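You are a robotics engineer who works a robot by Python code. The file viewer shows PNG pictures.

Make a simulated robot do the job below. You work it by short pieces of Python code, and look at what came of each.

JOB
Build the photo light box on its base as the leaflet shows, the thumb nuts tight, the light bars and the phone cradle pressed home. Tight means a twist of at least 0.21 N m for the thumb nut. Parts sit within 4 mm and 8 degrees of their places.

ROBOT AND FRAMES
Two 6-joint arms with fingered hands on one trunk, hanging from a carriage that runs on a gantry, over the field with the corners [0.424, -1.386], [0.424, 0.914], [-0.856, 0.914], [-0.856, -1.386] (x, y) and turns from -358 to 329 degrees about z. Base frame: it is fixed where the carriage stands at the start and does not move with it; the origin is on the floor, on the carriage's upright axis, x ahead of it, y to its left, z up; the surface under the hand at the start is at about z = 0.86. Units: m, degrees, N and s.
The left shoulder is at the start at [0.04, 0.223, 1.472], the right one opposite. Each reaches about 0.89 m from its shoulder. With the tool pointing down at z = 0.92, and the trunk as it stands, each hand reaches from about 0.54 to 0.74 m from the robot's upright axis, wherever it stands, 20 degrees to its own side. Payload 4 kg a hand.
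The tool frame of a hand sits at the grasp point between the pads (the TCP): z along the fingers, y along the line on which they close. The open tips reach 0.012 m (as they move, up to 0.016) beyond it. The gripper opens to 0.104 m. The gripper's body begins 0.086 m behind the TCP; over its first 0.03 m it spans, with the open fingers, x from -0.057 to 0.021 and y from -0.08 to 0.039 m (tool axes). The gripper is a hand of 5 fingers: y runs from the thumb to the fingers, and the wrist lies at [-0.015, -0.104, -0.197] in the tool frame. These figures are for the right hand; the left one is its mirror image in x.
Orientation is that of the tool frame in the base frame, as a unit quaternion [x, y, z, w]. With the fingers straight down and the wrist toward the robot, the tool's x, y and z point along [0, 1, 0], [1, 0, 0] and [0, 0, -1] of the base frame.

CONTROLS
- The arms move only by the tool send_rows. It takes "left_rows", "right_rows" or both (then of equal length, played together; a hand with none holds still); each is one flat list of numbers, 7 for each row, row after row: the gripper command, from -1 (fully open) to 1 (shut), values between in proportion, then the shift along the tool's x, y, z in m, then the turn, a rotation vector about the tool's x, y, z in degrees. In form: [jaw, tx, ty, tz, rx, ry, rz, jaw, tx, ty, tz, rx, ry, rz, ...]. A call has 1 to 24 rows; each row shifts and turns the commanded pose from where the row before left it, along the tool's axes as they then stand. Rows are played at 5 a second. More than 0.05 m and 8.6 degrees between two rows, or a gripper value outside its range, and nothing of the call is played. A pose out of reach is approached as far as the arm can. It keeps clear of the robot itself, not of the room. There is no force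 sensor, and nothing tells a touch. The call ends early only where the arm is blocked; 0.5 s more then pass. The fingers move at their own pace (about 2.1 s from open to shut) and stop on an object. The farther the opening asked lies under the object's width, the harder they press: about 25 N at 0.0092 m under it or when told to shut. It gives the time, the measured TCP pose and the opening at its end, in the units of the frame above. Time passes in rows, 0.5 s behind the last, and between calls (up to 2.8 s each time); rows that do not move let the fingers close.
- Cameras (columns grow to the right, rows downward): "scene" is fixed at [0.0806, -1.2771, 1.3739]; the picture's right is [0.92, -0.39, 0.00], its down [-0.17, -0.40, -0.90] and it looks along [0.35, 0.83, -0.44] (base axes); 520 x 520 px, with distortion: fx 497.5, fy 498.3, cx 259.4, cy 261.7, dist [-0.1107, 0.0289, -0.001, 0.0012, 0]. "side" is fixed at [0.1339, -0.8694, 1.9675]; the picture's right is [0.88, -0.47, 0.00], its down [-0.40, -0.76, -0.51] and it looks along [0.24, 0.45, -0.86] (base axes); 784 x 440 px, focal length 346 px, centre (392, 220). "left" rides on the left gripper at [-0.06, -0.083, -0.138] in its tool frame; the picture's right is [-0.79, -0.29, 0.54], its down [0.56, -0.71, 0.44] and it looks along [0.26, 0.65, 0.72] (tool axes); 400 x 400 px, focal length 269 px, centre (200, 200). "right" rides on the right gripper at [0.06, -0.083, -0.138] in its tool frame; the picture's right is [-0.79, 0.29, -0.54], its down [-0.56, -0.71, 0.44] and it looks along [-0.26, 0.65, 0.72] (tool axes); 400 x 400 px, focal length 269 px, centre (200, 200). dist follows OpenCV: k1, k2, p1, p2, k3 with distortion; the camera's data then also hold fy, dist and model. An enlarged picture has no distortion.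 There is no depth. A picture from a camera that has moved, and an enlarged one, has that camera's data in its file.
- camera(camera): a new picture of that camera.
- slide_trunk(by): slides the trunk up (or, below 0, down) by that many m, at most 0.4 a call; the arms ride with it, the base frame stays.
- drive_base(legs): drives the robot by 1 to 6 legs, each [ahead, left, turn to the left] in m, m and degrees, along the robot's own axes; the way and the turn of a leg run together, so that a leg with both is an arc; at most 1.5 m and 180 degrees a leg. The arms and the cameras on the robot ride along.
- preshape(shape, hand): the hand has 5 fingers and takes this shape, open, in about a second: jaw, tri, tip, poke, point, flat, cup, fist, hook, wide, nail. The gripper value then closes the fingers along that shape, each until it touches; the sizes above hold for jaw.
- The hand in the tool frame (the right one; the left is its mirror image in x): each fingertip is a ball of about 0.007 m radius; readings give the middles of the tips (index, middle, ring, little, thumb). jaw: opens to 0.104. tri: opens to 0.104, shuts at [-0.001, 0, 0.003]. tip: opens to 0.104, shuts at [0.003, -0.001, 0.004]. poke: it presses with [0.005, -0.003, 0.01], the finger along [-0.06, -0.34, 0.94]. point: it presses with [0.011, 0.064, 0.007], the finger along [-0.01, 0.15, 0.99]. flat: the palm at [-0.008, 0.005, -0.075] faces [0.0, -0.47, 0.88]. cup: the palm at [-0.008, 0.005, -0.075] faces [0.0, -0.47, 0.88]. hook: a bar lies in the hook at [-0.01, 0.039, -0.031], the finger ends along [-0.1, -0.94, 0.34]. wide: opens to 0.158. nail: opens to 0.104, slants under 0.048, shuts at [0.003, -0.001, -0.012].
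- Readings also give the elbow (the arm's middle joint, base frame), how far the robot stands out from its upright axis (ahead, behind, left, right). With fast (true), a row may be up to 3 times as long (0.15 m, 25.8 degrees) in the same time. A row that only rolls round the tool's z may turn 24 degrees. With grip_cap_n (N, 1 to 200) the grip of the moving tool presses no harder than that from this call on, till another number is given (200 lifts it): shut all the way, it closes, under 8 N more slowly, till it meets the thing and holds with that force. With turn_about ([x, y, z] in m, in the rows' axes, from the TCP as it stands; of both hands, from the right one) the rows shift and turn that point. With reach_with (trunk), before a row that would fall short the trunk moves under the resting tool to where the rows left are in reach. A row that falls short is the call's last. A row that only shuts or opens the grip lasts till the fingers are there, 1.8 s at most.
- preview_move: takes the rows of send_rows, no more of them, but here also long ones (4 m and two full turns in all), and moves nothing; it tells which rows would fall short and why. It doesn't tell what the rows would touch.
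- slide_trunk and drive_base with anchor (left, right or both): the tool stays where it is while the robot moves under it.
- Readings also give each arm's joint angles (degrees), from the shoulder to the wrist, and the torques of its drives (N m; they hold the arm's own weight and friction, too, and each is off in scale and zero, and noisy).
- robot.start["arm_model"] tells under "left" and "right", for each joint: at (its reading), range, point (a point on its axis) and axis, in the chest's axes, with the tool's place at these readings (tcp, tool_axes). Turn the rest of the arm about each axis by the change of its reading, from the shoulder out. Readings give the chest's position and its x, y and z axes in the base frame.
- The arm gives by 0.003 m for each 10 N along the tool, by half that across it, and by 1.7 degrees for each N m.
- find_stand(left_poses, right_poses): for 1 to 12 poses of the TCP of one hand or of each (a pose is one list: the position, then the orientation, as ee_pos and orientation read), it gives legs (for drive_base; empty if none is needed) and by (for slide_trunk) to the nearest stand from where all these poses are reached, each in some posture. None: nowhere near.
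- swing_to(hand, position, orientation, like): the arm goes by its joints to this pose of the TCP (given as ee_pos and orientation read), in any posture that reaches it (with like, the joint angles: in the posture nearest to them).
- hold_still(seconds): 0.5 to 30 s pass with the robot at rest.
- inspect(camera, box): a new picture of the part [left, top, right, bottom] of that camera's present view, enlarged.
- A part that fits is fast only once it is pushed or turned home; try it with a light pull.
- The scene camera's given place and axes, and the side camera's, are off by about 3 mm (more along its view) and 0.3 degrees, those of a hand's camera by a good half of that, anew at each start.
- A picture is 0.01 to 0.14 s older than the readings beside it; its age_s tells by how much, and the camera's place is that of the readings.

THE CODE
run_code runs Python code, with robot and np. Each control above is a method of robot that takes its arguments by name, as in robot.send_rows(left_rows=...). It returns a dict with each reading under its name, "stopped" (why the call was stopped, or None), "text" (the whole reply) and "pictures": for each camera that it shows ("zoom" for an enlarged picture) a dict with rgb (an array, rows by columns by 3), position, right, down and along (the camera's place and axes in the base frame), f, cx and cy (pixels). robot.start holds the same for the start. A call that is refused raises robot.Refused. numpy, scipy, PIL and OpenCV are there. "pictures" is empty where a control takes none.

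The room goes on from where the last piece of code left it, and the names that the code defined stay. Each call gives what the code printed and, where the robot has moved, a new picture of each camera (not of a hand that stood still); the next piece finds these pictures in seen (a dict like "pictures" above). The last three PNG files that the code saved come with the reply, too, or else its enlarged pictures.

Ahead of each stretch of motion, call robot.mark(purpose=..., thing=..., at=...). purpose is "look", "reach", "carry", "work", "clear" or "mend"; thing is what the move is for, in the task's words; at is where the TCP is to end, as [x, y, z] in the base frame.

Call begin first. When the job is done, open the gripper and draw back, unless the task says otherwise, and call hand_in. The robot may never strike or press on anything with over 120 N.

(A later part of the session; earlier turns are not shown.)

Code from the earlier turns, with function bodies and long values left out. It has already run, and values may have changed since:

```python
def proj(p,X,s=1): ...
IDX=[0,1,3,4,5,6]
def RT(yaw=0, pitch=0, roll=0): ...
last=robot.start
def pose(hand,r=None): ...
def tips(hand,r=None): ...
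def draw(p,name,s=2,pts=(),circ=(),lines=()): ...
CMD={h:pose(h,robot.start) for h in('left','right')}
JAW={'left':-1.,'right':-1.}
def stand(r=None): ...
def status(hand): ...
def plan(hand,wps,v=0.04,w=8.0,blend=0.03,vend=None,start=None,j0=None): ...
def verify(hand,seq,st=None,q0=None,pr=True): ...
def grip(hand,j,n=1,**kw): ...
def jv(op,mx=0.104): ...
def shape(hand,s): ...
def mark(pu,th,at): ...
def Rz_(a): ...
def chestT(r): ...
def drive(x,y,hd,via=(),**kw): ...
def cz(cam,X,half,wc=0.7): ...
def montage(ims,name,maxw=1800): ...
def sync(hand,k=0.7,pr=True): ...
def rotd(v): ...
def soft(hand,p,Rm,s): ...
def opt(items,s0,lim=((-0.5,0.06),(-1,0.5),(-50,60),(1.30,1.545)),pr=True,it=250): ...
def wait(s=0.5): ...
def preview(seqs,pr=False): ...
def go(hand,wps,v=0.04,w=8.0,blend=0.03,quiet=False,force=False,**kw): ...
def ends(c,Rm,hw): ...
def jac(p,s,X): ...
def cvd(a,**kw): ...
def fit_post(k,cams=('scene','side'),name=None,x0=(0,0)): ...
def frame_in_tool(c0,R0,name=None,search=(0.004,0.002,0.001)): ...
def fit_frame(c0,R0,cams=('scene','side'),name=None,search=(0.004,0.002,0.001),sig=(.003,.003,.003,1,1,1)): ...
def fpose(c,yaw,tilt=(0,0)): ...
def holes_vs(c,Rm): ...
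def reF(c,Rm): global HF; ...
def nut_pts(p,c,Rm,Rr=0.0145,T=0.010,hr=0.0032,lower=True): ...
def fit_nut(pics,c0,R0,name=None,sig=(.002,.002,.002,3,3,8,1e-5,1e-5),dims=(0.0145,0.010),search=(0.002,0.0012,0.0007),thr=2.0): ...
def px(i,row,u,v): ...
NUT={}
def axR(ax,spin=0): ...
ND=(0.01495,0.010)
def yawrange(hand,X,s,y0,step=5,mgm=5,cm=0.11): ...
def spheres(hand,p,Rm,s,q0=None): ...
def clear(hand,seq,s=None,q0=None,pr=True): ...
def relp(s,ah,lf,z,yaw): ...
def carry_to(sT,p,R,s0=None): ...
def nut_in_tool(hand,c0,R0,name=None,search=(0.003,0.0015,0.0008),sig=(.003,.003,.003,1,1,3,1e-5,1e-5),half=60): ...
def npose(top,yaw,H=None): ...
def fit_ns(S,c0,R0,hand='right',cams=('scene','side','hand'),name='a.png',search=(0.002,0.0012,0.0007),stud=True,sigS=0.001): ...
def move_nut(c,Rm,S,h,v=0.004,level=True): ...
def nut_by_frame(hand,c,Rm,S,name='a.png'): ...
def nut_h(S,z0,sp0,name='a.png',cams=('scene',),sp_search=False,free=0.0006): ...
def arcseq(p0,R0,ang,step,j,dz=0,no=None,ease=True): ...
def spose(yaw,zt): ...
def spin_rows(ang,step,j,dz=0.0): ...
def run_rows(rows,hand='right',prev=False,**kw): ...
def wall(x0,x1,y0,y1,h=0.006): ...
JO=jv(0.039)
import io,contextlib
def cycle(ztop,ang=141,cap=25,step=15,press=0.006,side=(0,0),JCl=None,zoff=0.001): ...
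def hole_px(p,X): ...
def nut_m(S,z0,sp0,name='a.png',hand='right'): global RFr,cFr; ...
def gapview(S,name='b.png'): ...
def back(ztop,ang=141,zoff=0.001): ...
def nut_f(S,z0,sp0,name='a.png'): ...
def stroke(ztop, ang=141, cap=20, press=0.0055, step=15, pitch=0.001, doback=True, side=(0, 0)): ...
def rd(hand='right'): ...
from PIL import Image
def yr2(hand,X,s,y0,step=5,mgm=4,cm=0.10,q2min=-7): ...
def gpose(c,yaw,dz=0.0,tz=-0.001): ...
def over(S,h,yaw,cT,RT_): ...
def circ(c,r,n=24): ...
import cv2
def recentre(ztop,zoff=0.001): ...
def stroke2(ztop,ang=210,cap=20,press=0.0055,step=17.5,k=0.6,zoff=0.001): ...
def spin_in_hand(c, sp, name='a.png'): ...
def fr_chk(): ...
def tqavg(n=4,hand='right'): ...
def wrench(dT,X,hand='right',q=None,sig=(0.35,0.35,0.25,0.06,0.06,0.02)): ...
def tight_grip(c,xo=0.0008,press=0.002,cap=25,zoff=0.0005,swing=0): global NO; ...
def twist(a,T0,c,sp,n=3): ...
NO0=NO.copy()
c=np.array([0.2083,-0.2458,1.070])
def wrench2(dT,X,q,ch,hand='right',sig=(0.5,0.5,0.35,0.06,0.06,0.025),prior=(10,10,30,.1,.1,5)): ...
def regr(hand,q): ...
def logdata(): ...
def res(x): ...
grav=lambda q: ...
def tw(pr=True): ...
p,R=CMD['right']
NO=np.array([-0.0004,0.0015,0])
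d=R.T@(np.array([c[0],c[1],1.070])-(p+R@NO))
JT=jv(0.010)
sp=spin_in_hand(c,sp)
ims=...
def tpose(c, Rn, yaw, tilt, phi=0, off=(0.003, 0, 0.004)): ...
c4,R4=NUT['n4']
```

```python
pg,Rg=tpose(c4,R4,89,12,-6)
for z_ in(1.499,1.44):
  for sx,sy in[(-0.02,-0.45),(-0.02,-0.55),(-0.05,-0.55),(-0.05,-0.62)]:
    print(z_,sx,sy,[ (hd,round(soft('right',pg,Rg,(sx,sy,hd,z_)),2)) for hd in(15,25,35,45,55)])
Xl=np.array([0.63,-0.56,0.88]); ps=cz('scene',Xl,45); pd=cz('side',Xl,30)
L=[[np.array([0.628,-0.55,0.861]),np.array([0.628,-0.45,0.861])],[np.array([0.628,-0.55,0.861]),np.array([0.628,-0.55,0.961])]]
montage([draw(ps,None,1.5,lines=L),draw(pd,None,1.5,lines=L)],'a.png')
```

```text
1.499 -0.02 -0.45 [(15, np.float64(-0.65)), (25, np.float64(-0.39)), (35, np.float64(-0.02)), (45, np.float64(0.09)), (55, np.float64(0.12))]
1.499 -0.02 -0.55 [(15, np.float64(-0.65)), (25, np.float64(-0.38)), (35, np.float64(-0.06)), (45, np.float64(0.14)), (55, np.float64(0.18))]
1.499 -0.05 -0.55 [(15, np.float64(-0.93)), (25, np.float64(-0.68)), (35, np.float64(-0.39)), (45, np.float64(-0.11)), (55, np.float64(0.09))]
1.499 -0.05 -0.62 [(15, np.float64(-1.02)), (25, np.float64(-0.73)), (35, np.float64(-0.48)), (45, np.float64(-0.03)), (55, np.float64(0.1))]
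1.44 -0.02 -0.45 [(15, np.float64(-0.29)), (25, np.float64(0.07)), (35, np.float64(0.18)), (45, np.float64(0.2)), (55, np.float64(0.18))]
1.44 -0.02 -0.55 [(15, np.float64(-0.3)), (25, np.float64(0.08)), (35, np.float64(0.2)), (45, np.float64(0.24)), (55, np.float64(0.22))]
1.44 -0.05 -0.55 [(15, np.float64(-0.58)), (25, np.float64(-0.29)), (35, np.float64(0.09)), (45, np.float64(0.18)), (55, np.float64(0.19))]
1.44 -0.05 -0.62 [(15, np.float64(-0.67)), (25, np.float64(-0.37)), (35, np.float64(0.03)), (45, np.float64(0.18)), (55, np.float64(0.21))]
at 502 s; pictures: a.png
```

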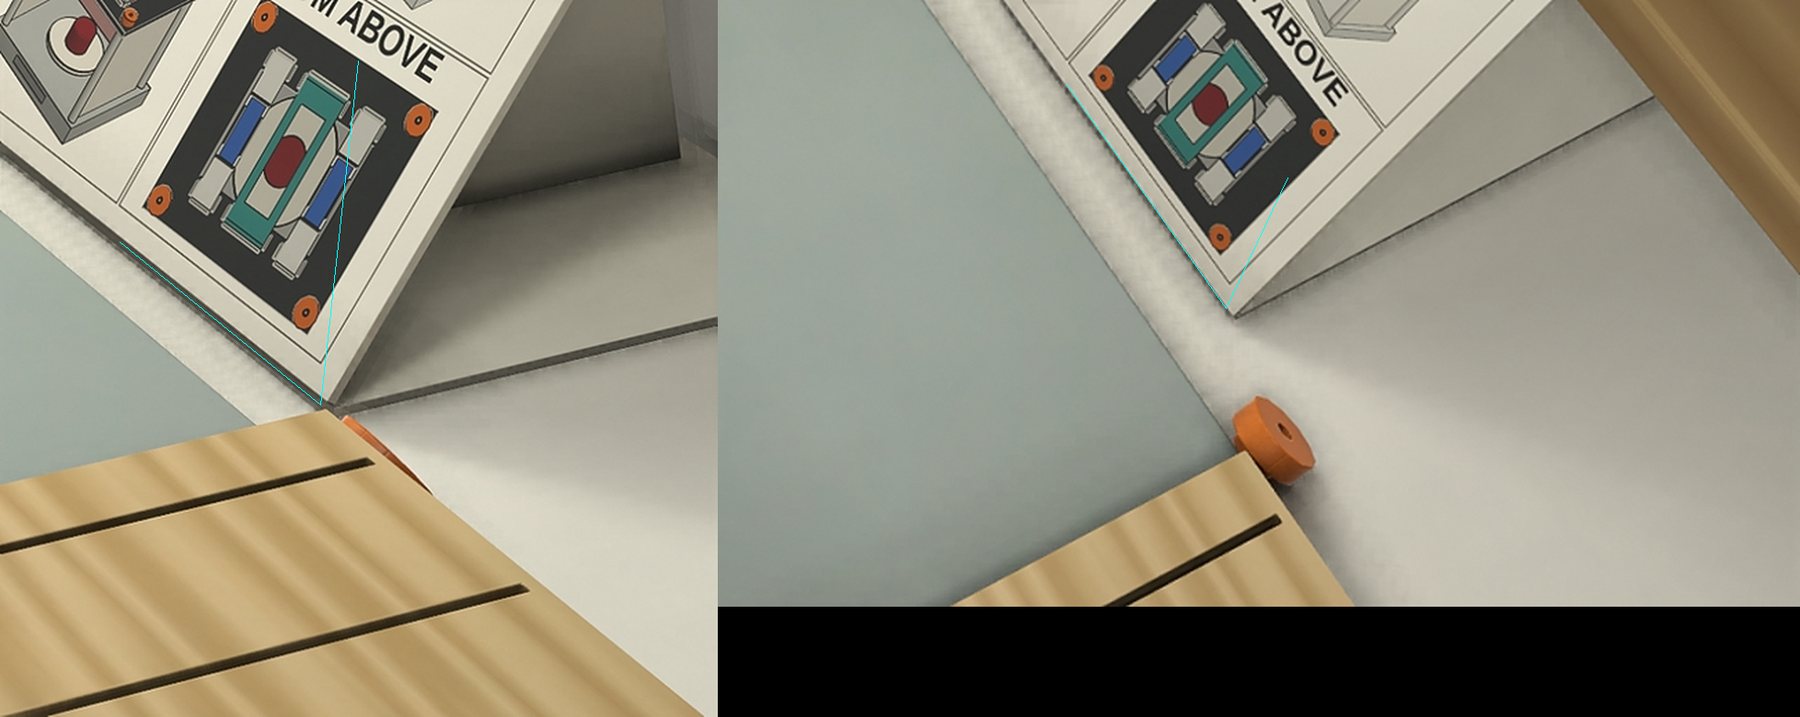

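```python
def arc_stands(s0,pts,n=6):
    out=[]; s=list(s0[:3])
    for tx,ty,th in pts:
        d=Rz_(-s[2])@np.array([tx-s[0],ty-s[1],0]); t=np.radians(th-s[2])
        V=lambda t:np.array([[np.sin(t),-(1-np.cos(t))],[1-np.cos(t),np.sin(t)]])/t if abs(t)>1e-3 else np.eye(2)
        d=np.linalg.solve(V(t),d[:2])
        for u in np.linspace(0,1,n+1)[1:]:
            e=Rz_(s[2])[:2,:2]@(V(t*u)@d*u); out.append((s[0]+e[0],s[1]+e[1],s[2]+np.degrees(t*u),s0[3]))
        s=[tx,ty,th]
    return out
def drive_clear(p,R,pts,hand='right',pr=True):
    s0=stand(); w=9
    for s in arc_stands(s0,pts):
        pp,RR=carry_to(s0,p,R,s0=s); a=clear(hand,[(pp,RR)],s,pr=False); w=min(w,a[0])
        if pr: print(np.round(s[:3],2),np.round(pp,3),round(a[0]*1e3),end=' | ')
    print('\nmin clear',round(w*1e3),'mg',round(a[1]),'cond',round(a[2],2))
s4=(-0.012,-0.52,52,stand()[3]); pg,Rg=tpose(c4,R4,89,12,-6); print(pg)
clear('right',[(pg,Rg)],s4)
pA=pg+[-0.035,-0.03,0.14]; RA=RT(78); p1,R1=carry_to(s4,pA,RA); print(p1)
p0,R0=CMD['right']; wps=[(p0+[0,0,0.04],R0,JO,0.02),(p0+[-0.10,-0.05,0.045],RT(5)),(p1,R1)]
seq=plan('right',wps); clear('right',seq[3:]); verify('right',seq)
via=[(-0.22,-0.33,18)]
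drive_clear(p1,R1,via+[s4[:3]]); drive_clear(*CMD['left'],via+[s4[:3]],'left',pr=False)
clear('right',plan('right',[(pg-Rg[:,2]*0.06,Rg),(pg,Rg)],start=(pA,RA)),s4)
```

```text
[ 0.612  -0.602   0.8774]
  clear {'shelf': (71, 'upper'), 'rack': (32, 'thumb'), 'table': (28, 'kn'), 'leaf': (5, 'kn')} mg 53 cond 0.18 e 0.0 q [  0  44  56  87 -62 -70]
[-0.0773 -0.4206  1.0174]
  clear {'box': (57, 'kn')} mg -1 cond 0.01 e 1.038 q [-67  79  87 -29  13  86]
verify right rows 12 margin -0.5 err 1.038 min|q6| 3 max step 95 end q [-67.  79.   0.  87. -29.  13.  86.]
[-0.34  0.04  2.64] [-0.038 -0.482  1.017] 168 | [-0.32 -0.04  5.71] [ 0.005 -0.541  1.017] 142 | [-0.3  -0.11  8.79] [ 0.051 -0.598  1.017] 131 | [-0.28 -0.19 11.86] [ 0.1   -0.652  1.017] 139 | [-0.25 -0.26 14.93] [ 0.151 -0.704  1.017] 173 | [-0.22 -0.33 18.  ] [ 0.206 -0.752  1.017] 175 | [-0.19 -0.37 23.67] [ 0.272 -0.748  1.017] 162 | [-0.16 -0.41 29.33] [ 0.337 -0.737  1.017] 147 | [-0.13 -0.44 35.  ] [ 0.4   -0.72   1.017] 147 | [-0.09 -0.47 40.67] [ 0.462 -0.696  1.017] 101 | [-0.05 -0.5  46.33] [ 0.521 -0.667  1.017] 37 | [-0.01 -0.52 52.  ] [ 0.577 -0.632  1.017] -32 | 
min clear -32 mg -3 cond 0.02

min clear 319 mg 9 cond 0.16
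  clear {'shelf': (-62, 'upper'), 'rack': (32, 'thumb'), 'table': (28, 'kn'), 'leaf': (5, 'kn')} mg -56 cond 0.03 e 1.118 q [-122  135   56   83   57   33]
at 502 s; pictures: none, as the robot has not moved
```

```python
for s_ in[(-0.012,-0.52,52),(-0.012,-0.56,48),(0.0,-0.58,45),(0.01,-0.56,42),(0.02,-0.56,38)]:
    s_=(*s_,stand()[3]); print(s_[:3],'grasp',end=''); clear('right',[(pg,Rg)],s_)
    for dA,RA in[([0.0,-0.01,0.08],Rg),([0.0,-0.02,0.085],RT(80))]:
        print('    ',end=''); clear('right',[(pg+dA,RA)],s_)
```

```text
(-0.012, -0.52, 52) grasp  clear {'shelf': (71, 'upper'), 'rack': (32, 'thumb'), 'table': (28, 'kn'), 'leaf': (5, 'kn')} mg 53 cond 0.18 e 0.0 q [  0  44  56  87 -62 -70]
      clear {'shelf': (14, 'fore'), 'leaf': (43, 'kn')} mg 50 cond 0.22 e 0.0 q [-16  59  78  99 -56 -58]
      clear {'shelf': (-15, 'fore'), 'leaf': (66, 'kn')} mg 31 cond 0.14 e 0.0 q [-35  68  91 105 -27 -57]
(-0.012, -0.56, 48) grasp  clear {'rack': (32, 'thumb'), 'table': (28, 'kn'), 'leaf': (5, 'kn')} mg 49 cond 0.18 e 0.0 q [ 10  36  54  74 -66 -67]
      clear {'shelf': (60, 'fore'), 'leaf': (43, 'kn')} mg 48 cond 0.25 e 0.0 q [ -2  47  77  81 -67 -52]
      clear {'shelf': (52, 'fore'), 'leaf': (66, 'kn')} mg 49 cond 0.25 e 0.0 q [-17  53  91  79 -44 -46]
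(0.0, -0.58, 45) grasp  clear {'rack': (32, 'thumb'), 'table': (28, 'kn'), 'leaf': (5, 'kn')} mg 47 cond 0.2 e 0.0 q [ 13  31  56  67 -68 -65]
      clear {'leaf': (43, 'kn')} mg 43 cond 0.28 e 0.0 q [  3  40  79  73 -72 -50]
      clear {'shelf': (80, 'fore'), 'leaf': (66, 'kn')} mg 52 cond 0.29 e 0.0 q [-10  45  92  69 -52 -44]
(0.01, -0.56, 42) grasp  clear {'rack': (32, 'thumb'), 'table': (28, 'kn'), 'leaf': (5, 'kn')} mg 45 cond 0.21 e 0.0 q [ 13  30  57  66 -70 -66]
      clear {'leaf': (43, 'kn')} mg 41 cond 0.29 e 0.0 q [  4  38  80  71 -74 -51]
      clear {'leaf': (66, 'kn')} mg 51 cond 0.31 e 0.0 q [ -9  43  93  69 -54 -46]
(0.02, -0.56, 38) grasp  clear {'rack': (32, 'thumb'), 'table': (28, 'kn'), 'leaf': (5, 'kn')} mg 43 cond 0.21 e 0.0 q [ 17  25  56  60 -72 -67]
      clear {'leaf': (43, 'kn')} mg 37 cond 0.3 e 0.0 q [  9  33  79  65 -78 -52]
      clear {'leaf': (66, 'kn')} mg 51 cond 0.34 e 0.0 q [ -4  37  93  63 -61 -48]
at 502 s; pictures: none, as the robot has not moved
```

```python
s4=(0.0,-0.57,43,stand()[3])
pA=pg+[0.0,-0.025,0.095]; RA=RT(80); p1,R1=carry_to(s4,pA,RA); print(p1)
p0,R0=CMD['right']; wps=[(p0+[0,0,0.04],R0,JO,0.02),(p0+[-0.09,-0.04,0.045],RT(5)),(p1,R1)]
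seq=plan('right',wps); clear('right',seq[3:],q0=np.array(last['right_joint angles'])); verify('right',seq)
via=[(-0.24,-0.33,12)]
drive_clear(p1,R1,via+[s4[:3]]); drive_clear(*CMD['left'],via+[s4[:3]],'left',pr=False)
clear('right',plan('right',[(pg-Rg[:,2]*0.04,Rg),(pg,Rg)],start=(pA,RA)),s4); print(last['stands out'])
```

```text
[ 0.0576 -0.3476  0.9724]
  clear {'box': (53, 'kn')} mg 28 cond 0.27 e 0.0 q [ -9  45  93  70 -54 -44]
verify right rows 10 margin 28.4 err 0.0 min|q6| 53 max step 16 end q [ -9.  45.   0.  93.  70. -54. -44.]
[-0.34  0.04  1.64] [ 0.085 -0.408  0.972] 40 | [-0.32 -0.04  3.71] [ 0.115 -0.468  0.972] 10 | [-0.31 -0.11  5.79] [ 0.147 -0.526  0.972] 14 | [-0.29 -0.18  7.86] [ 0.181 -0.583  0.972] 51 | [-0.26 -0.26  9.93] [ 0.217 -0.639  0.972] 107 | [-0.24 -0.33 12.  ] [ 0.255 -0.694  0.972] 129 | [-0.21 -0.38 17.17] [ 0.316 -0.696  0.972] 105 | [-0.17 -0.42 22.33] [ 0.378 -0.693  0.972] 102 | [-0.14 -0.47 27.5 ] [ 0.438 -0.685  0.972] 102 | [-0.09 -0.5  32.67] [ 0.498 -0.671  0.972] 102 | [-0.05 -0.54 37.83] [ 0.556 -0.651  0.972] 102 | [ 0.   -0.57 43.  ] [ 0.612 -0.627  0.972] 73 | 
min clear 10 mg 51 cond 0.3

min clear 287 mg 9 cond 0.16
  clear {'rack': (32, 'thumb'), 'table': (28, 'kn'), 'leaf': (5, 'kn')} mg 44 cond 0.19 e 0.0 q [ 16  30  54  66 -69 -67]
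[0.614, 0.26, 0.491, 0.419]
at 502 s; pictures: none, as the robot has not moved
```

```python
via=[(-0.32,-0.36,7)]
drive_clear(p1,R1,via+[s4[:3]])
mark('clear','thumb nut',p0+[0,0,0.04])
run_rows([[JO,0,0,-0.004,0,0,0],[JO,0,0,0,0,0,0]])
p0,R0=CMD['right']; wps[0]=(p0+[0,0,0.036],R0,JO,0.02); wps[1]=(*wps[1][:2],jv(0.07)); wps[2]=(p1,R1,jv(0.10))
mark('reach','thumb nut',pg)
go('right',wps,grip_cap_n=200); shape('right','tip')
drive(*s4[:3],via=via); sync('right',0.8); fr_chk()
```

```text
[-0.35  0.04  0.81] [ 0.068 -0.418  0.972] 58 | [-0.35 -0.04  2.05] [ 0.08  -0.488  0.972] 47 | [-0.34 -0.12  3.29] [ 0.093 -0.558  0.972] 76 | [-0.34 -0.2   4.52] [ 0.108 -0.628  0.972] 114 | [-0.33 -0.28  5.76] [ 0.124 -0.697  0.972] 131 | [-0.32 -0.36  7.  ] [ 0.142 -0.766  0.972] 130 | [-0.28 -0.41 13.  ] [ 0.225 -0.764  0.972] 130 | [-0.23 -0.45 19.  ] [ 0.307 -0.753  0.972] 108 | [-0.18 -0.49 25.  ] [ 0.388 -0.734  0.972] 102 | [-0.12 -0.52 31.  ] [ 0.466 -0.706  0.972] 102 | [-0.06 -0.55 37.  ] [ 0.541 -0.67   0.972] 102 | [ 0.   -0.57 43.  ] [ 0.612 -0.627  0.972] 73 | 
min clear 47 mg 51 cond 0.3
verify right rows 10 margin 28.3 err 0.0 min|q6| 53 max step 15 end q [ -9.  45.   0.  93.  70. -54. -44.]
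right pos [ 0.0568 -0.3475  0.972 ] err mm [-0.8  0.1 -0.4] rot err [ 0.15  0.05 -0.06] open 0.0919 | stop None t 505.9
  q [-9.1, 45.3, 0.0, 93.0, 70.2, -54.1, -44.4] tq [6.66, 12.84, 0.13, 5.68, -0.32, 0.42, -0.02] chest [-0.3479, 0.1146, 1.4989]
0.0967 [[0.0096, 0.0534, 0.0051], [-0.0104, -0.0041, -0.0429], [-0.0264, -0.0066, -0.0552], [-0.0418, -0.01, -0.0626], [-0.0002, -0.0586, 0.0024]]
stand [ 0.007  -0.5649 43.2577  1.4982] [[0.7283, 0.6853, 0.0], [-0.6853, 0.7283, -0.0001], [-0.0001, 0.0, 1.0]] [0.0063, -0.5624, 43.5]
left pos [-0.1227 -0.1489  0.9559] err mm [-0.9  2.6  1.9] rot err [-0.26 -0.02 -0.55] open 0.0502 | stop None t 512.2
  q [-57.2, 34.4, 0.0, 116.6, -10.3, -25.0, 47.4] tq [-3.84, 4.94, -1.08, 7.79, -0.7, 0.33, -0.01] chest [0.007, -0.5649, 1.4982]
right pos [ 0.6196 -0.618   0.9716] err mm [ 0.1  0.9 -0.1] rot err [ 0.02  0.23 -0.02] open 0.0967 | stop None t 512.2
  q [-9.0, 45.3, 0.0, 92.9, 70.2, -54.2, -44.4] tq [6.73, 12.81, 0.23, 5.54, -0.34, 0.52, 0.0] chest [0.007, -0.5649, 1.4982]
sync right [[0.1, 0.9, -0.1], [0.6, -0.2, 0.3], [0.4, 0.2, 0.1]] [ 0.04  0.24 -0.04]
   frame [ 0.3022 -0.3598  1.0549] tilt [-0.08  0.05] yaw 89.79
at 513 s; pictures: scene, right, left, side, 1348_zoom.png, 1349_zoom.png
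```

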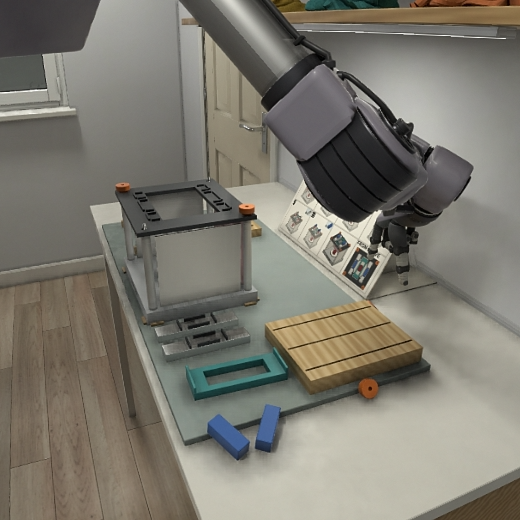

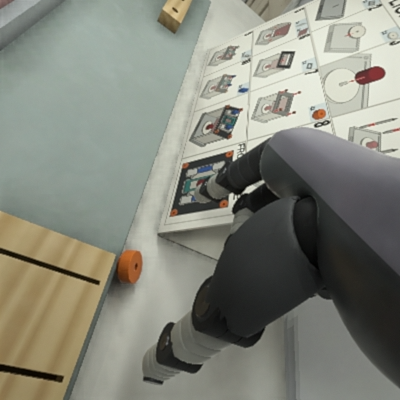

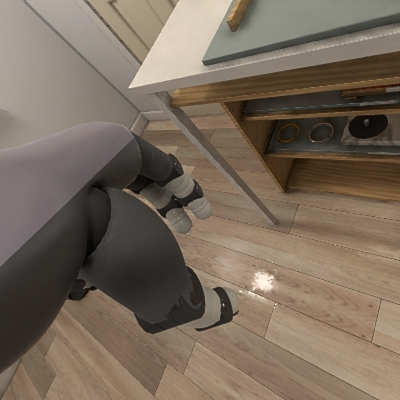

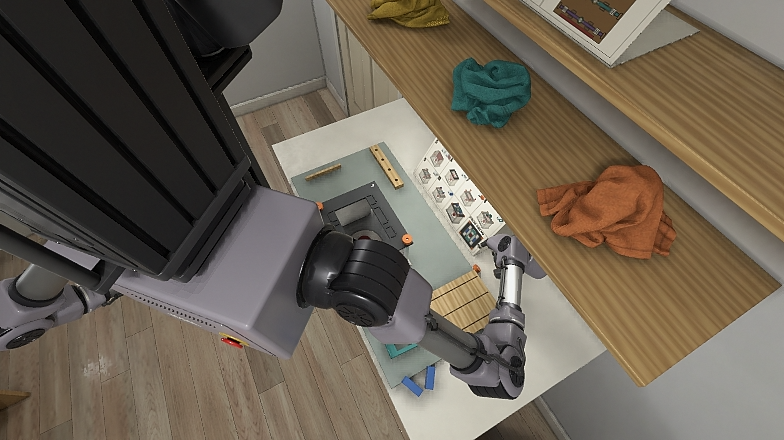

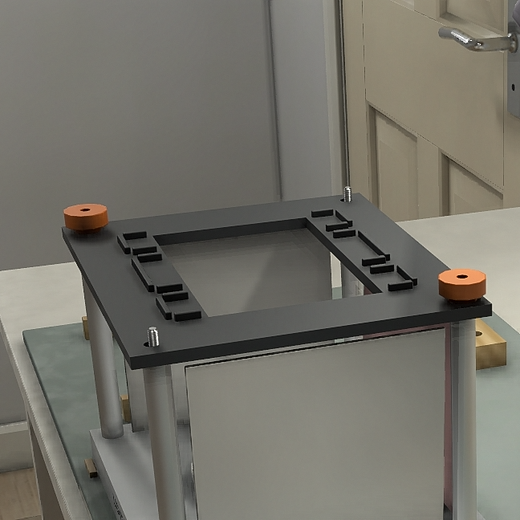

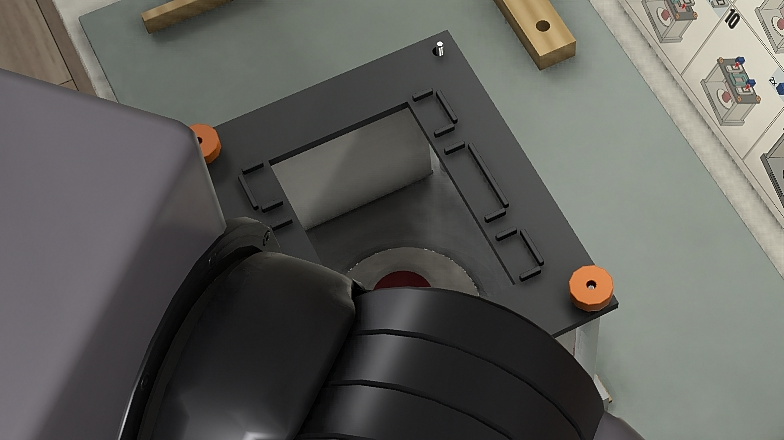

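```python
go('right',[(pg-Rg[:,2]*0.045,Rg,jv(0.046),0.012),(pg-Rg[:,2]*0.03,Rg,jv(0.046),0.01)],w=4); wait(0.5); sync('right',0.8)
print(last['right_fingertips'])
ph_=cz('right',c4,60,1.0); pd=cz('side',c4,14)
ca,Ra=fit_nut([ph_],c4,R4,dims=ND,sig=(.003,.003,.003,2,2,5,1e-5,1e-5),search=(0.003,0.0015,0.0008),name='a.png')
cb,Rb=fit_nut([ph_,pd],c4,R4,dims=ND,sig=(.003,.003,.003,2,2,5,1e-5,1e-5),search=(0.003,0.0015,0.0008),name='b.png')
```

```text
verify right rows 7 margin 42.6 err 0.0 min|q6| 57 max step 7 end q [ 11.  33.   0.  65.  68. -71. -60.]
right pos [ 0.6174 -0.5988  0.9071] err mm [-1.   1.4  0.4] rot err [0.03 0.12 0.1 ] open 0.0447 | stop None t 516.7
  q [10.5, 33.1, 0.0, 65.3, 67.5, -71.8, -59.6] tq [10.58, 11.55, 0.17, 6.27, -0.08, 0.15, 0.04] chest [0.0074, -0.565, 1.4982]
sync right [[-0.9, 1.2, 0.5], [-1.0, -0.2, 1.0], [0.0, 0.7, 1.4]] [-0.07  0.18  0.08]
[[0.0077, 0.0293, 0.0041], [-0.0103, -0.0042, -0.0467], [-0.0264, -0.0066, -0.0552], [-0.0423, -0.0106, -0.0614], [-0.0004, -0.0308, 0.0029]]
  edges 52 / 52 inl 43 med mm 0.12
nut top [ 0.6128 -0.6014  0.8773] axis [ 0.766 -0.005  0.643] spin 25.4 dims [14.95 10.  ]
  edges 52 / 52 inl 42 med mm 0.17
  edges 55 / 55 inl 43 med mm 0.14
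nut top [ 0.613  -0.601   0.8754] axis [ 0.764 -0.013  0.645] spin 25.4 dims [14.95 10.  ]
at 517 s; pictures: scene, right, side, a.png, b.png
```

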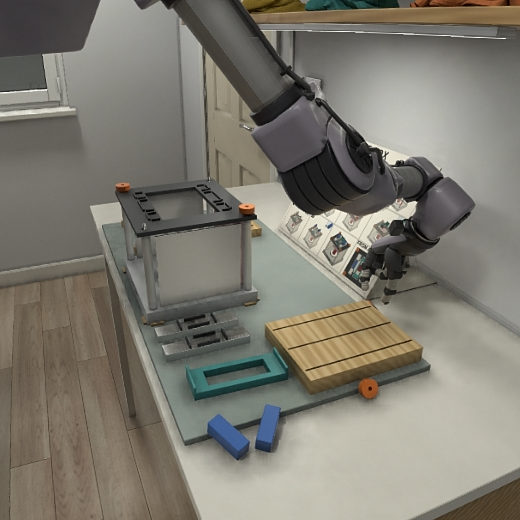

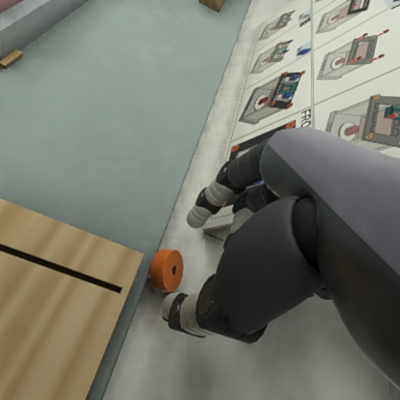

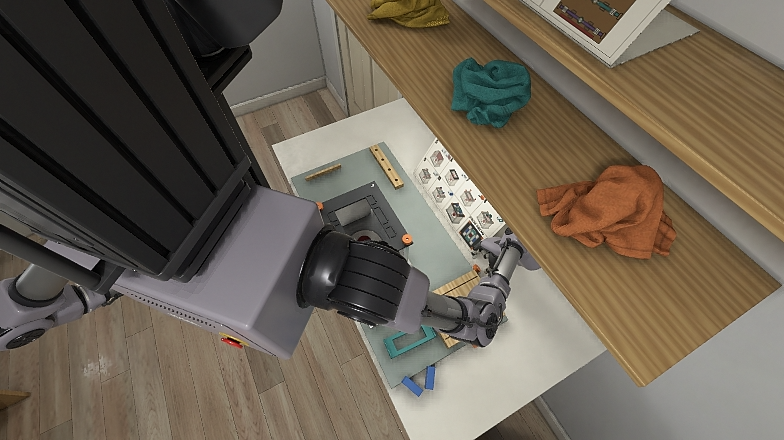

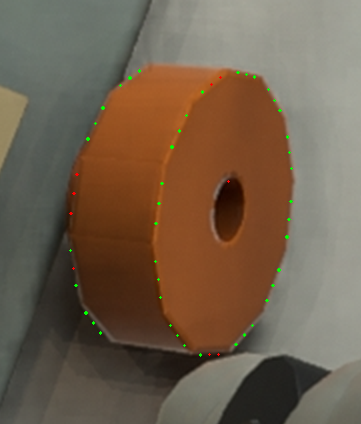

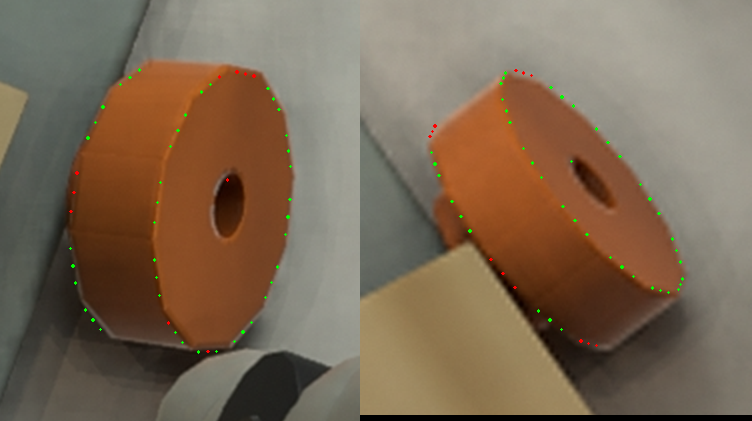

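```python
PM=np.array([0.0033,-0.0005,0.0032]); SK=rotd([0,0,9.5])
def tpose2(c,Rn,yaw,tilt,phi=0,dz=0.0):
    ax=Rn[:,2]; k=np.cross([0,0,1.],ax); k/=np.linalg.norm(k)
    y=np.radians(yaw); u=k*np.sign(k@[np.cos(y),np.sin(y),0]); yaw=np.degrees(np.arctan2(u[1],u[0]))
    R=rotd(ax*phi)@rotd(k*tilt)@RT(yaw)@SK; m=c-ax*0.005+[0,0,dz]
    return m-R@PM,R
pg,Rg=tpose2(np.array([0.6127,-0.6014,0.8770]),Ra,89,13,-7,0.0003)
for t in([0.007,0.0215,0.004],[-0.0004,-0.0225,0.003]): print(np.round(Ra.T@(pg+Rg@t-(ca-Ra[:,2]*0.005))*1e3,1), pg+Rg@t)
clear('right',[(pg,Rg)],q0=np.array(last['right_joint angles']))
go('right',[(pg-Rg[:,2]*0.012,Rg,jv(0.044),0.008),(pg,Rg,jv(0.042),0.006)],w=4); wait(0.5); status('right')
c,Rm=nut_in_tool('right',ca,Ra,name='a.png')
print(np.round(tips('right'),4) if callable(tips) else '')
```

```text
[ 15.8 -15.7  -0.7] [ 0.6106 -0.5793  0.8712]
[-16.   15.6   0.1] [ 0.607  -0.6235  0.8764]
  clear {'rack': (30, 'thumb'), 'table': (25, 'kn'), 'leaf': (12, 'kn')} mg 50 cond 0.24 e 0.0 q [  9  30  63  62 -65 -52]
verify right rows 6 margin 44.5 err 0.0 min|q6| 65 max step 3 end q [  9.  30.   0.  63.  62. -65. -52.]
right pos [ 0.6149 -0.6019  0.8751] err mm [ 2.1 -0.4 -1.4] rot err [ 0.09  0.06 -0.17] open 0.0428 | stop None t 518.8
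  q [9.5, 30.3, 0.0, 62.5, 62.4, -64.5, -52.6] tq [11.06, 10.46, 0.27, 5.93, -0.07, 0.22, -0.04] chest [0.0074, -0.565, 1.4982]
right pos [ 0.6149 -0.6018  0.8752] err mm [ 2.1 -0.3 -1.3] rot err [ 0.09  0.06 -0.17] open 0.0428 | stop None t 519.3
  q [9.5, 30.3, 0.0, 62.6, 62.4, -64.5, -52.6] tq [10.36, 10.8, 0.2, 6.05, -0.17, 0.08, 0.01] chest [0.0074, -0.565, 1.4982]
  edges 52 / 52 inl 49 med mm 0.1
nut top [ 0.6107 -0.6013  0.879 ] axis [0.769 0.001 0.639] spin 25.5 dims [14.95 10.  ]
nut top in tool mm [ 2.6 -0.6 -2. ] axis in tool [-0.596  0.107 -0.796]
[[ 0.6141 -0.573   0.8693]
 [ 0.6343 -0.6054  0.919 ]
 [ 0.6498 -0.6109  0.9248]
 [ 0.6662 -0.6191  0.9276]
 [ 0.6066 -0.6306  0.8762]]
at 519 s; pictures: scene, right, side, a.png
```

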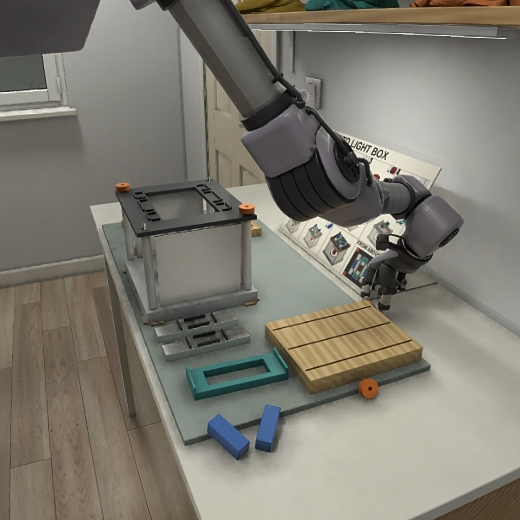

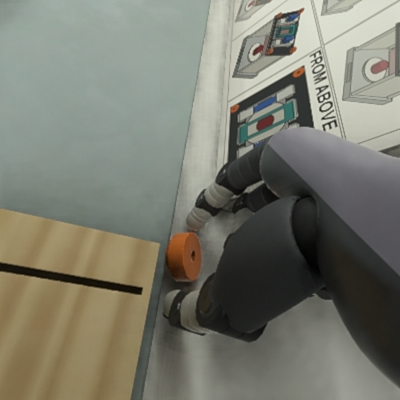

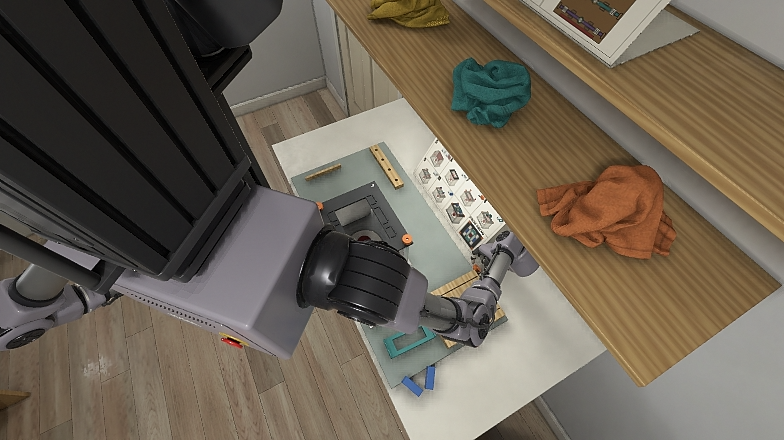

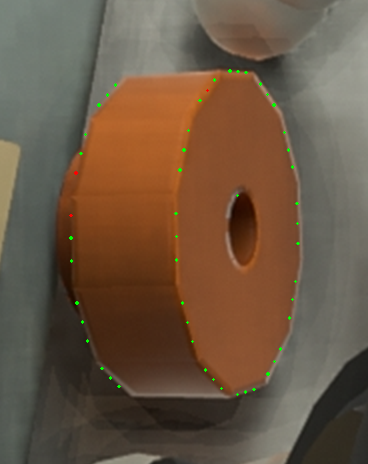

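```python
p_,R_=CMD['right']; d=R_@np.array([0.0023,-0.0006,-0.0012]); print(d)
go('right',[(p_+d,R_,jv(0.036))],v=0.001,quiet=True)
grip('right',jv(0.018),2,grip_cap_n=10); print(last['right_fingertips'])
c,Rm=nut_in_tool('right',c+d,Rm,name='a.png')
```

```text
[-0.002   0.0001  0.0017]
right pos [ 0.6124 -0.6019  0.878 ] err mm [ 1.6 -0.5 -0.2] rot err [ 0.09  0.06 -0.17] open 0.0232 | stop None t 522.6
  q [8.7, 30.5, 0.0, 64.0, 62.4, -64.6, -51.7] tq [10.42, 10.65, 0.26, 6.07, -0.18, 0.12, 0.0] chest [0.0074, -0.565, 1.4982]
[[0.0074, 0.0186, 0.0045], [-0.0102, -0.0029, -0.0564], [-0.0269, -0.0058, -0.0652], [-0.043, -0.0082, -0.0704], [-0.0004, -0.0201, 0.0031]]
  edges 51 / 52 inl 45 med mm 0.08
nut top [ 0.6117 -0.6013  0.8786] axis [0.767 0.031 0.641] spin 9.2 dims [14.95 10.  ]
nut top in tool mm [-0.7  0.3 -0.6] axis in tool [-0.585  0.135 -0.8  ]
at 523 s; pictures: scene, right, side, a.png
```

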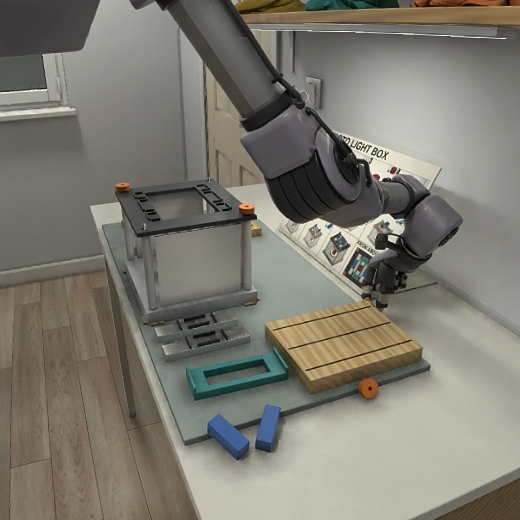

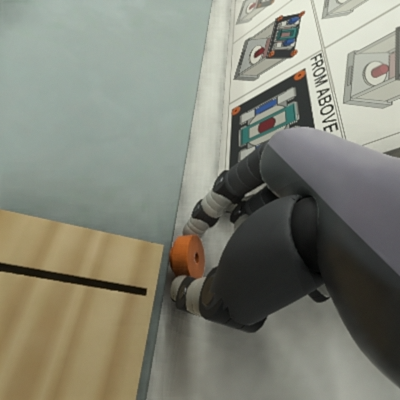

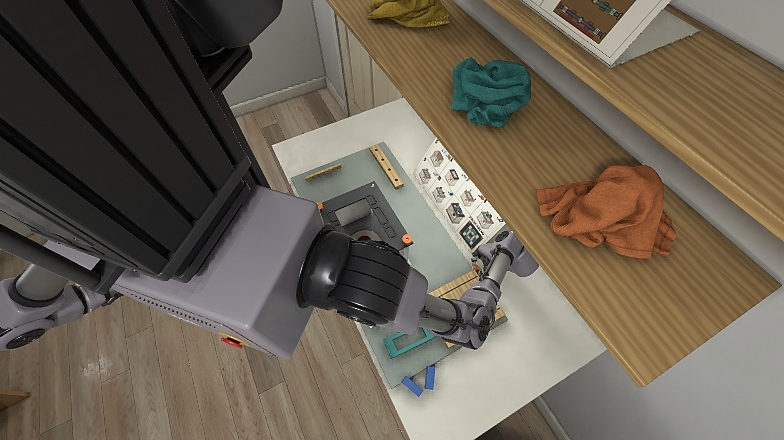

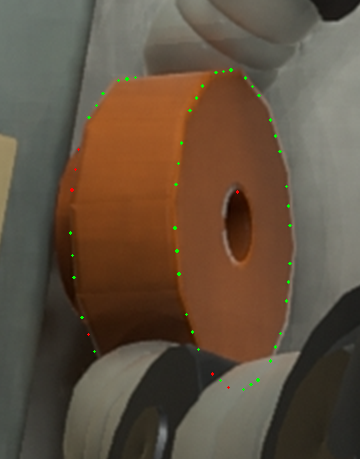

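```python
sync('right',0.7); c,Rm=nut_in_tool('right',c+[0.001,0,0],Rm)
pC,RC=CMD['right']; cT,RT_=RC.T@(c-pC),RC.T@Rm
S=np.array([0.398,-0.2465,1.065]); sB=(-0.157,0.118,0,stand()[3])
for yaw in(-10,10,30):
    ph,Rh,_,_=over(S,0.0,yaw,cT,RT_); print(yaw,end=''); clear('right',[(ph,Rh)],sB)
print('strokes',end=''); clear('right',[(S+[0,0,0.004]-RT(y)@NO0,RT(y)) for y in list(range(10,-116,-5))+list(range(-115,96,5))],sB)
print('strokes',end=''); clear('right',[(S+[0,0,0.004]-RT(y)@NO0,RT(y)) for y in list(range(10,-106,-5))+list(range(-105,96,5))],sB)
for P_,yaw in[((0.50,-0.56,1.11),50),((0.48,-0.62,1.11),40),((0.50,-0.52,1.11),60),((0.53,-0.56,1.10),50)]:
    for tl in(0,1):
        Rr=over(S,0,yaw,cT,RT_)[1] if tl else RT(yaw)
        print(P_,yaw,tl,end=''); clear('right',[(np.array(P_),Rr)],q0=np.array(last['right_joint angles']))
```

```text
sync right [[1.6, -0.5, -0.2], [1.8, -0.3, -0.3], [1.4, -1.0, -0.6]] [ 0.1   0.   -0.19]
  edges 50 / 55 inl 43 med mm 0.11
nut top [ 0.6139 -0.6001  0.8746] axis [0.759 0.033 0.65 ] spin 8.1 dims [14.95 10.  ]
nut top in tool mm [-2.1  2.6  2.7] axis in tool [-0.575  0.136 -0.807]
-10  clear {'box': (30, 'thumb')} mg 19 cond 0.37 e 0.0 q [ 12  -4  90 -40 -61   4]
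10  clear {'box': (22, 'thumb')} mg 25 cond 0.39 e 0.0 q [  7   2 100 -18 -56 -18]
30  clear {'box': (22, 'thumb')} mg 36 cond 0.41 e 0.0 q [  3  13 106  10 -55 -37]
strokes  clear {'box': (16, 'kn'), 'shelf': (49, 'wrist')} mg 8 cond 0.19 e 0.0 q [  43   21   54   52 -107  -98]
strokes  clear {'box': (16, 'kn'), 'shelf': (55, 'wrist')} mg 8 cond 0.19 e 0.0 q [  43   21   54   52 -107  -98]
(0.5, -0.56, 1.11) 50 0  clear {'shelf': (9, 'wrist')} mg 6 cond 0.15 e 0.0 q [-24  37 138  22 -71  21]
(0.5, -0.56, 1.11) 50 1  clear {} mg 11 cond 0.29 e 0.0 q [-23  -8 133 -25 -59 -23]
(0.48, -0.62, 1.11) 40 0  clear {'shelf': (46, 'wrist')} mg 5 cond 0.04 e 0.292 q [-57  77 139  -3 -45  80]
(0.48, -0.62, 1.11) 40 1  clear {} mg 8 cond 0.26 e 0.0 q [-31  -4 136 -33 -58  -7]
(0.5, -0.52, 1.11) 60 0  clear {'shelf': (-2, 'wrist')} mg 9 cond 0.2 e 0.0 q [-14  27 135  27 -79   4]
(0.5, -0.52, 1.11) 60 1  clear {'box': (79, 'thumb')} mg 11 cond 0.29 e 0.0 q [-19 -11 133 -16 -59 -36]
(0.53, -0.56, 1.1) 50 0  clear {'shelf': (0, 'wrist')} mg 12 cond 0.17 e 0.0 q [-21  40 132  25 -67  21]
(0.53, -0.56, 1.1) 50 1  clear {} mg 15 cond 0.31 e 0.0 q [-20   0 129 -22 -59 -16]
at 523 s; pictures: 1373_zoom.png
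```

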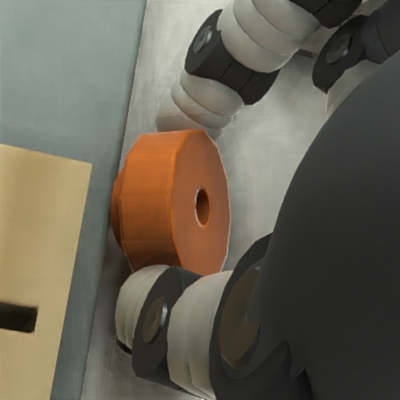

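```python
cT=np.array([0.0,0.0,-0.0005])
ph,Rh,_,_=over(S,0.008,22,cT,RT_)
for back_ in(0.0,0.04):
    pA=ph+[-0.02-back_,0,0.018]; p1,R1=carry_to(sB,pA,Rh); print(p1)
    wps=[(pC+[0.004,0,0.012],RC,JAW['right'],0.008),(pC+[0.004,0,0.06],RC,JAW['right'],0.025),(p1,R1)]
    seq=plan('right',wps); clear('right',seq,q0=np.array(last['right_joint angles'])); verify('right',seq); print(preview({'right':seq})['text'][:200])
    drive_clear(p1,R1,[sB[:3]])
drive_clear(*CMD['left'],[sB[:3]],'left')
```

```text
[ 0.6471 -0.4637  1.1056]
  clear {'shelf': (31, 'wrist'), 'rack': (34, 'thumb'), 'table': (31, 'kn'), 'leaf': (12, 'kn')} mg 33 cond 0.25 e 0.0 q [  3  10 110  -1 -60 -29]
verify right rows 11 margin 32.8 err 0.0 min|q6| 60 max step 11 end q [  3.  10.   0. 110.  -1. -60. -29.]
every row is in reach
right fingertips at the last pose, as now bent (base frame): [[0.649, -0.444, 1.101], [0.621, -0.463, 1.159], [0.628, -0.472, 1.174], [0.636, -0.479, 1.187], [0.64, -0.482, 1.102
[-0.06 -0.46 36.06] [ 0.592 -0.443  1.106] 42 | [-0.1  -0.35 28.85] [ 0.54  -0.415  1.106] 57 | [-0.14 -0.24 21.64] [ 0.492 -0.381  1.106] 48 | [-0.16 -0.12 14.42] [ 0.448 -0.341  1.106] 47 | [-0.17 -0.    7.21] [ 0.41  -0.296  1.106] 47 | [-0.16  0.12  0.  ] [ 0.378 -0.247  1.106] 47 | 
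min clear 42 mg 33 cond 0.4
[ 0.6179 -0.4911  1.1056]
  clear {'shelf': (31, 'wrist'), 'rack': (34, 'thumb'), 'table': (31, 'kn'), 'leaf': (12, 'kn')} mg 27 cond 0.25 e 0.0 q [ -4  11 117  -1 -60 -27]
verify right rows 11 margin 26.6 err 0.0 min|q6| 60 max step 11 end q [ -4.  11.   0. 117.  -1. -60. -27.]
every row is in reach
right fingertips at the last pose, as now bent (base frame): [[0.62, -0.472, 1.101], [0.592, -0.491, 1.159], [0.599, -0.499, 1.174], [0.607, -0.507, 1.187], [0.611, -0.509, 1.102
[-0.06 -0.46 36.06] [ 0.56  -0.466  1.106] 61 | [-0.1  -0.35 28.85] [ 0.505 -0.434  1.106] 52 | [-0.14 -0.24 21.64] [ 0.455 -0.396  1.106] 47 | [-0.16 -0.12 14.42] [ 0.41  -0.351  1.106] 47 | [-0.17 -0.    7.21] [ 0.371 -0.301  1.106] 47 | [-0.16  0.12  0.  ] [ 0.338 -0.247  1.106] 47 | 
min clear 47 mg 27 cond 0.36
[-0.06 -0.46 36.06] [-0.132 -0.036  0.954] 295 | [-0.1  -0.35 28.85] [-0.127  0.079  0.954] 290 | [-0.14 -0.24 21.64] [-0.108  0.193  0.954] 272 | [-0.16 -0.12 14.42] [-0.074  0.303  0.954] 245 | [-0.17 -0.    7.21] [-0.027  0.409  0.954] 241 | [-0.16  0.12  0.  ] [0.032 0.508 0.954] 272 | 
min clear 241 mg 9 cond 0.16
at 523 s; pictures: scene, side
```

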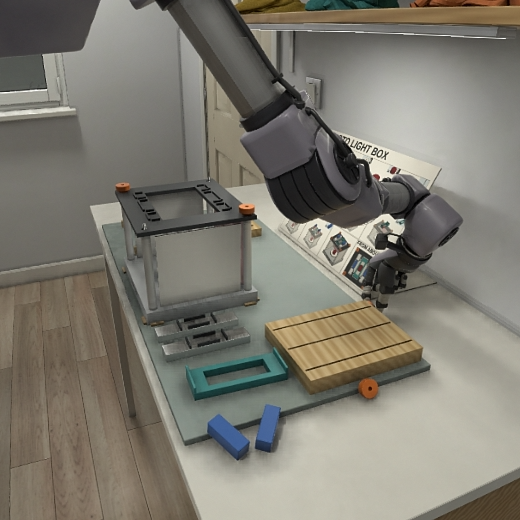

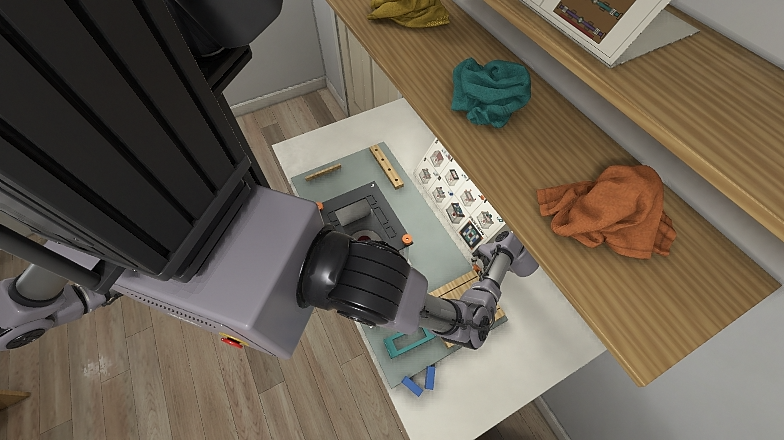

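```python
pA=ph+[-0.03,0,0.016]; p1,R1=carry_to(sB,pA,Rh)
wps=[(pC+[0.004,0,0.012],RC,JAW['right'],0.008),(pC+[0.004,0,0.06],RC,JAW['right'],0.025),(p1,R1)]
mark('carry','thumb nut',ph-[0,0,0.014])
go('right',wps); wait(0.5); sync('right',0.7); p_,R_=CMD['right']
c,Rm=nut_in_tool('right',p_+R_@cT,R_@RT_,name='a.png',sig=(.0015,.0015,.0015,3,3,3,1e-5,1e-5)); print(last['right_fingertips'])
```

```text
verify right rows 11 margin 32.0 err 0.0 min|q6| 60 max step 11 end q [  1.  10.   0. 112.  -1. -60. -29.]
right pos [ 0.6367 -0.4713  1.1059] err mm [-3.1 -0.7  2.3] rot err [-0.27 -0.19  0.02] open 0.0238 | stop None t 525.4
  q [0.5, 9.5, 0.0, 112.6, -1.3, -59.9, -29.0] tq [8.98, 4.1, 0.18, 7.52, -0.87, 1.01, 0.06] chest [0.0074, -0.565, 1.4982]
sync right [[-3.2, -0.8, 1.9], [-3.7, -0.6, 0.6], [-3.7, 0.3, 0.8]] [-0.26 -0.19  0.13]
  edges 47 / 52 inl 39 med mm 0.11
nut top [ 0.6376 -0.4702  1.1048] axis [ 0.043 -0.015  0.999] spin 0.8 dims [14.95 10.  ]
nut top in tool mm [-0.2  0.7 -0.3] axis in tool [-0.582  0.128 -0.803]
[[0.0074, 0.0186, 0.0045], [-0.011, -0.0034, -0.0586], [-0.0274, -0.0042, -0.0659], [-0.0425, -0.0073, -0.0714], [0.0007, -0.0201, 0.0026]]
at 526 s; pictures: scene, right, side, a.png
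```

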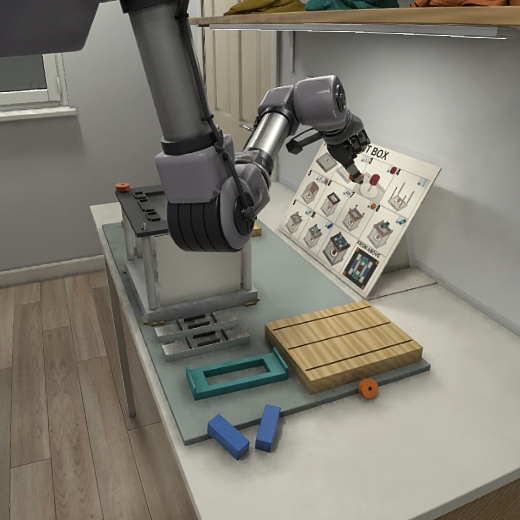

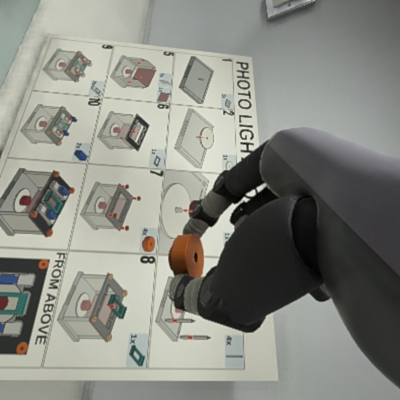

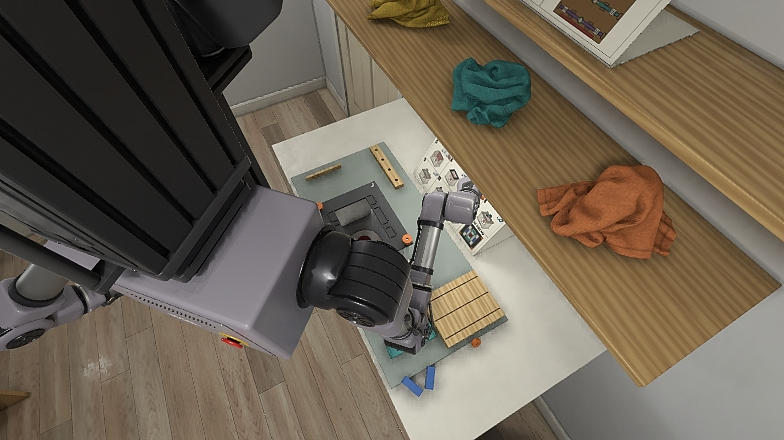

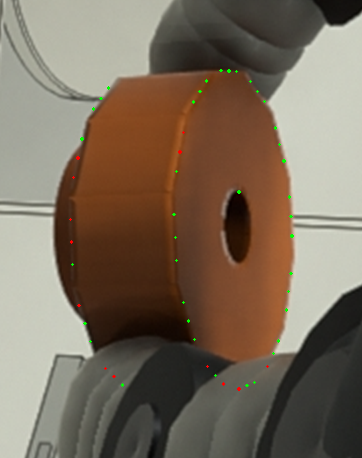

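```python
p_,R_=CMD['right']; cT,RT_=R_.T@(c-p_),R_.T@Rm
drive(*sB[:3]); sync('right',0.8); cFr,RFr=fr_chk()
def stud_view(S,name='a.png',extra=()):
    ps=cz('scene',S-[0,0,0.005],8); pd=cz('side',S-[0,0,0.005],6); ims=[]
    P=np.vstack([circ(S,0.0019),circ(S-[0,0,0.010],0.003)])
    for p in(ps,pd)+tuple(extra):
        im=p['rgb'].copy()
        for k,X_ in enumerate(P):
            u,v=proj(p,X_); cv2.circle(im,(int(u),int(v)),1,[(255,0,0),(0,255,0)][k//24],-1)
        ims.append(cv2.resize(im,None,fx=520/im.shape[0],fy=520/im.shape[0]))
    Image.fromarray(np.hstack(ims)).save(name); return ps,pd
ps,pd=stud_view(S,extra=(cz('right',S-[0,0,0.005],22),))
```

```text
stand [-0.1633  0.1272  0.2177  1.4989] [[1.0, 0.0038, 0.0], [-0.0038, 1.0, 0.0], [0.0, 0.0, 1.0]] [-0.1621, 0.1238, 0.3]
left pos [0.0262 0.5191 0.9562] err mm [1.6 1.6 1.5] rot err [-0.    0.01 -0.57] open 0.0502 | stop None t 530.0
  q [-57.2, 34.4, 0.0, 116.6, -10.3, -25.0, 47.4] tq [-3.85, 3.99, -0.61, 7.39, -0.78, 0.34, 0.02] chest [-0.1633, 0.1272, 1.4989]
right pos [ 0.36   -0.2328  1.1045] err mm [-1.3  1.3 -0.6] rot err [-0.11  0.1  -0.04] open 0.0238 | stop None t 530.0
  q [0.5, 9.6, 0.0, 112.6, -1.3, -59.9, -29.0] tq [9.78, 3.71, 0.23, 7.9, -0.91, 0.9, 0.04] chest [-0.1633, 0.1272, 1.4989]
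sync right [[-1.3, 1.3, -0.6], [-1.1, 0.6, -0.2], [-0.7, 1.4, 0.1]] [-0.07 -0.01  0.01]
   frame [ 0.3021 -0.3598  1.0549] tilt [-0.11  0.05] yaw 89.78
at 530 s; pictures: scene, right, left, side, a.png
```

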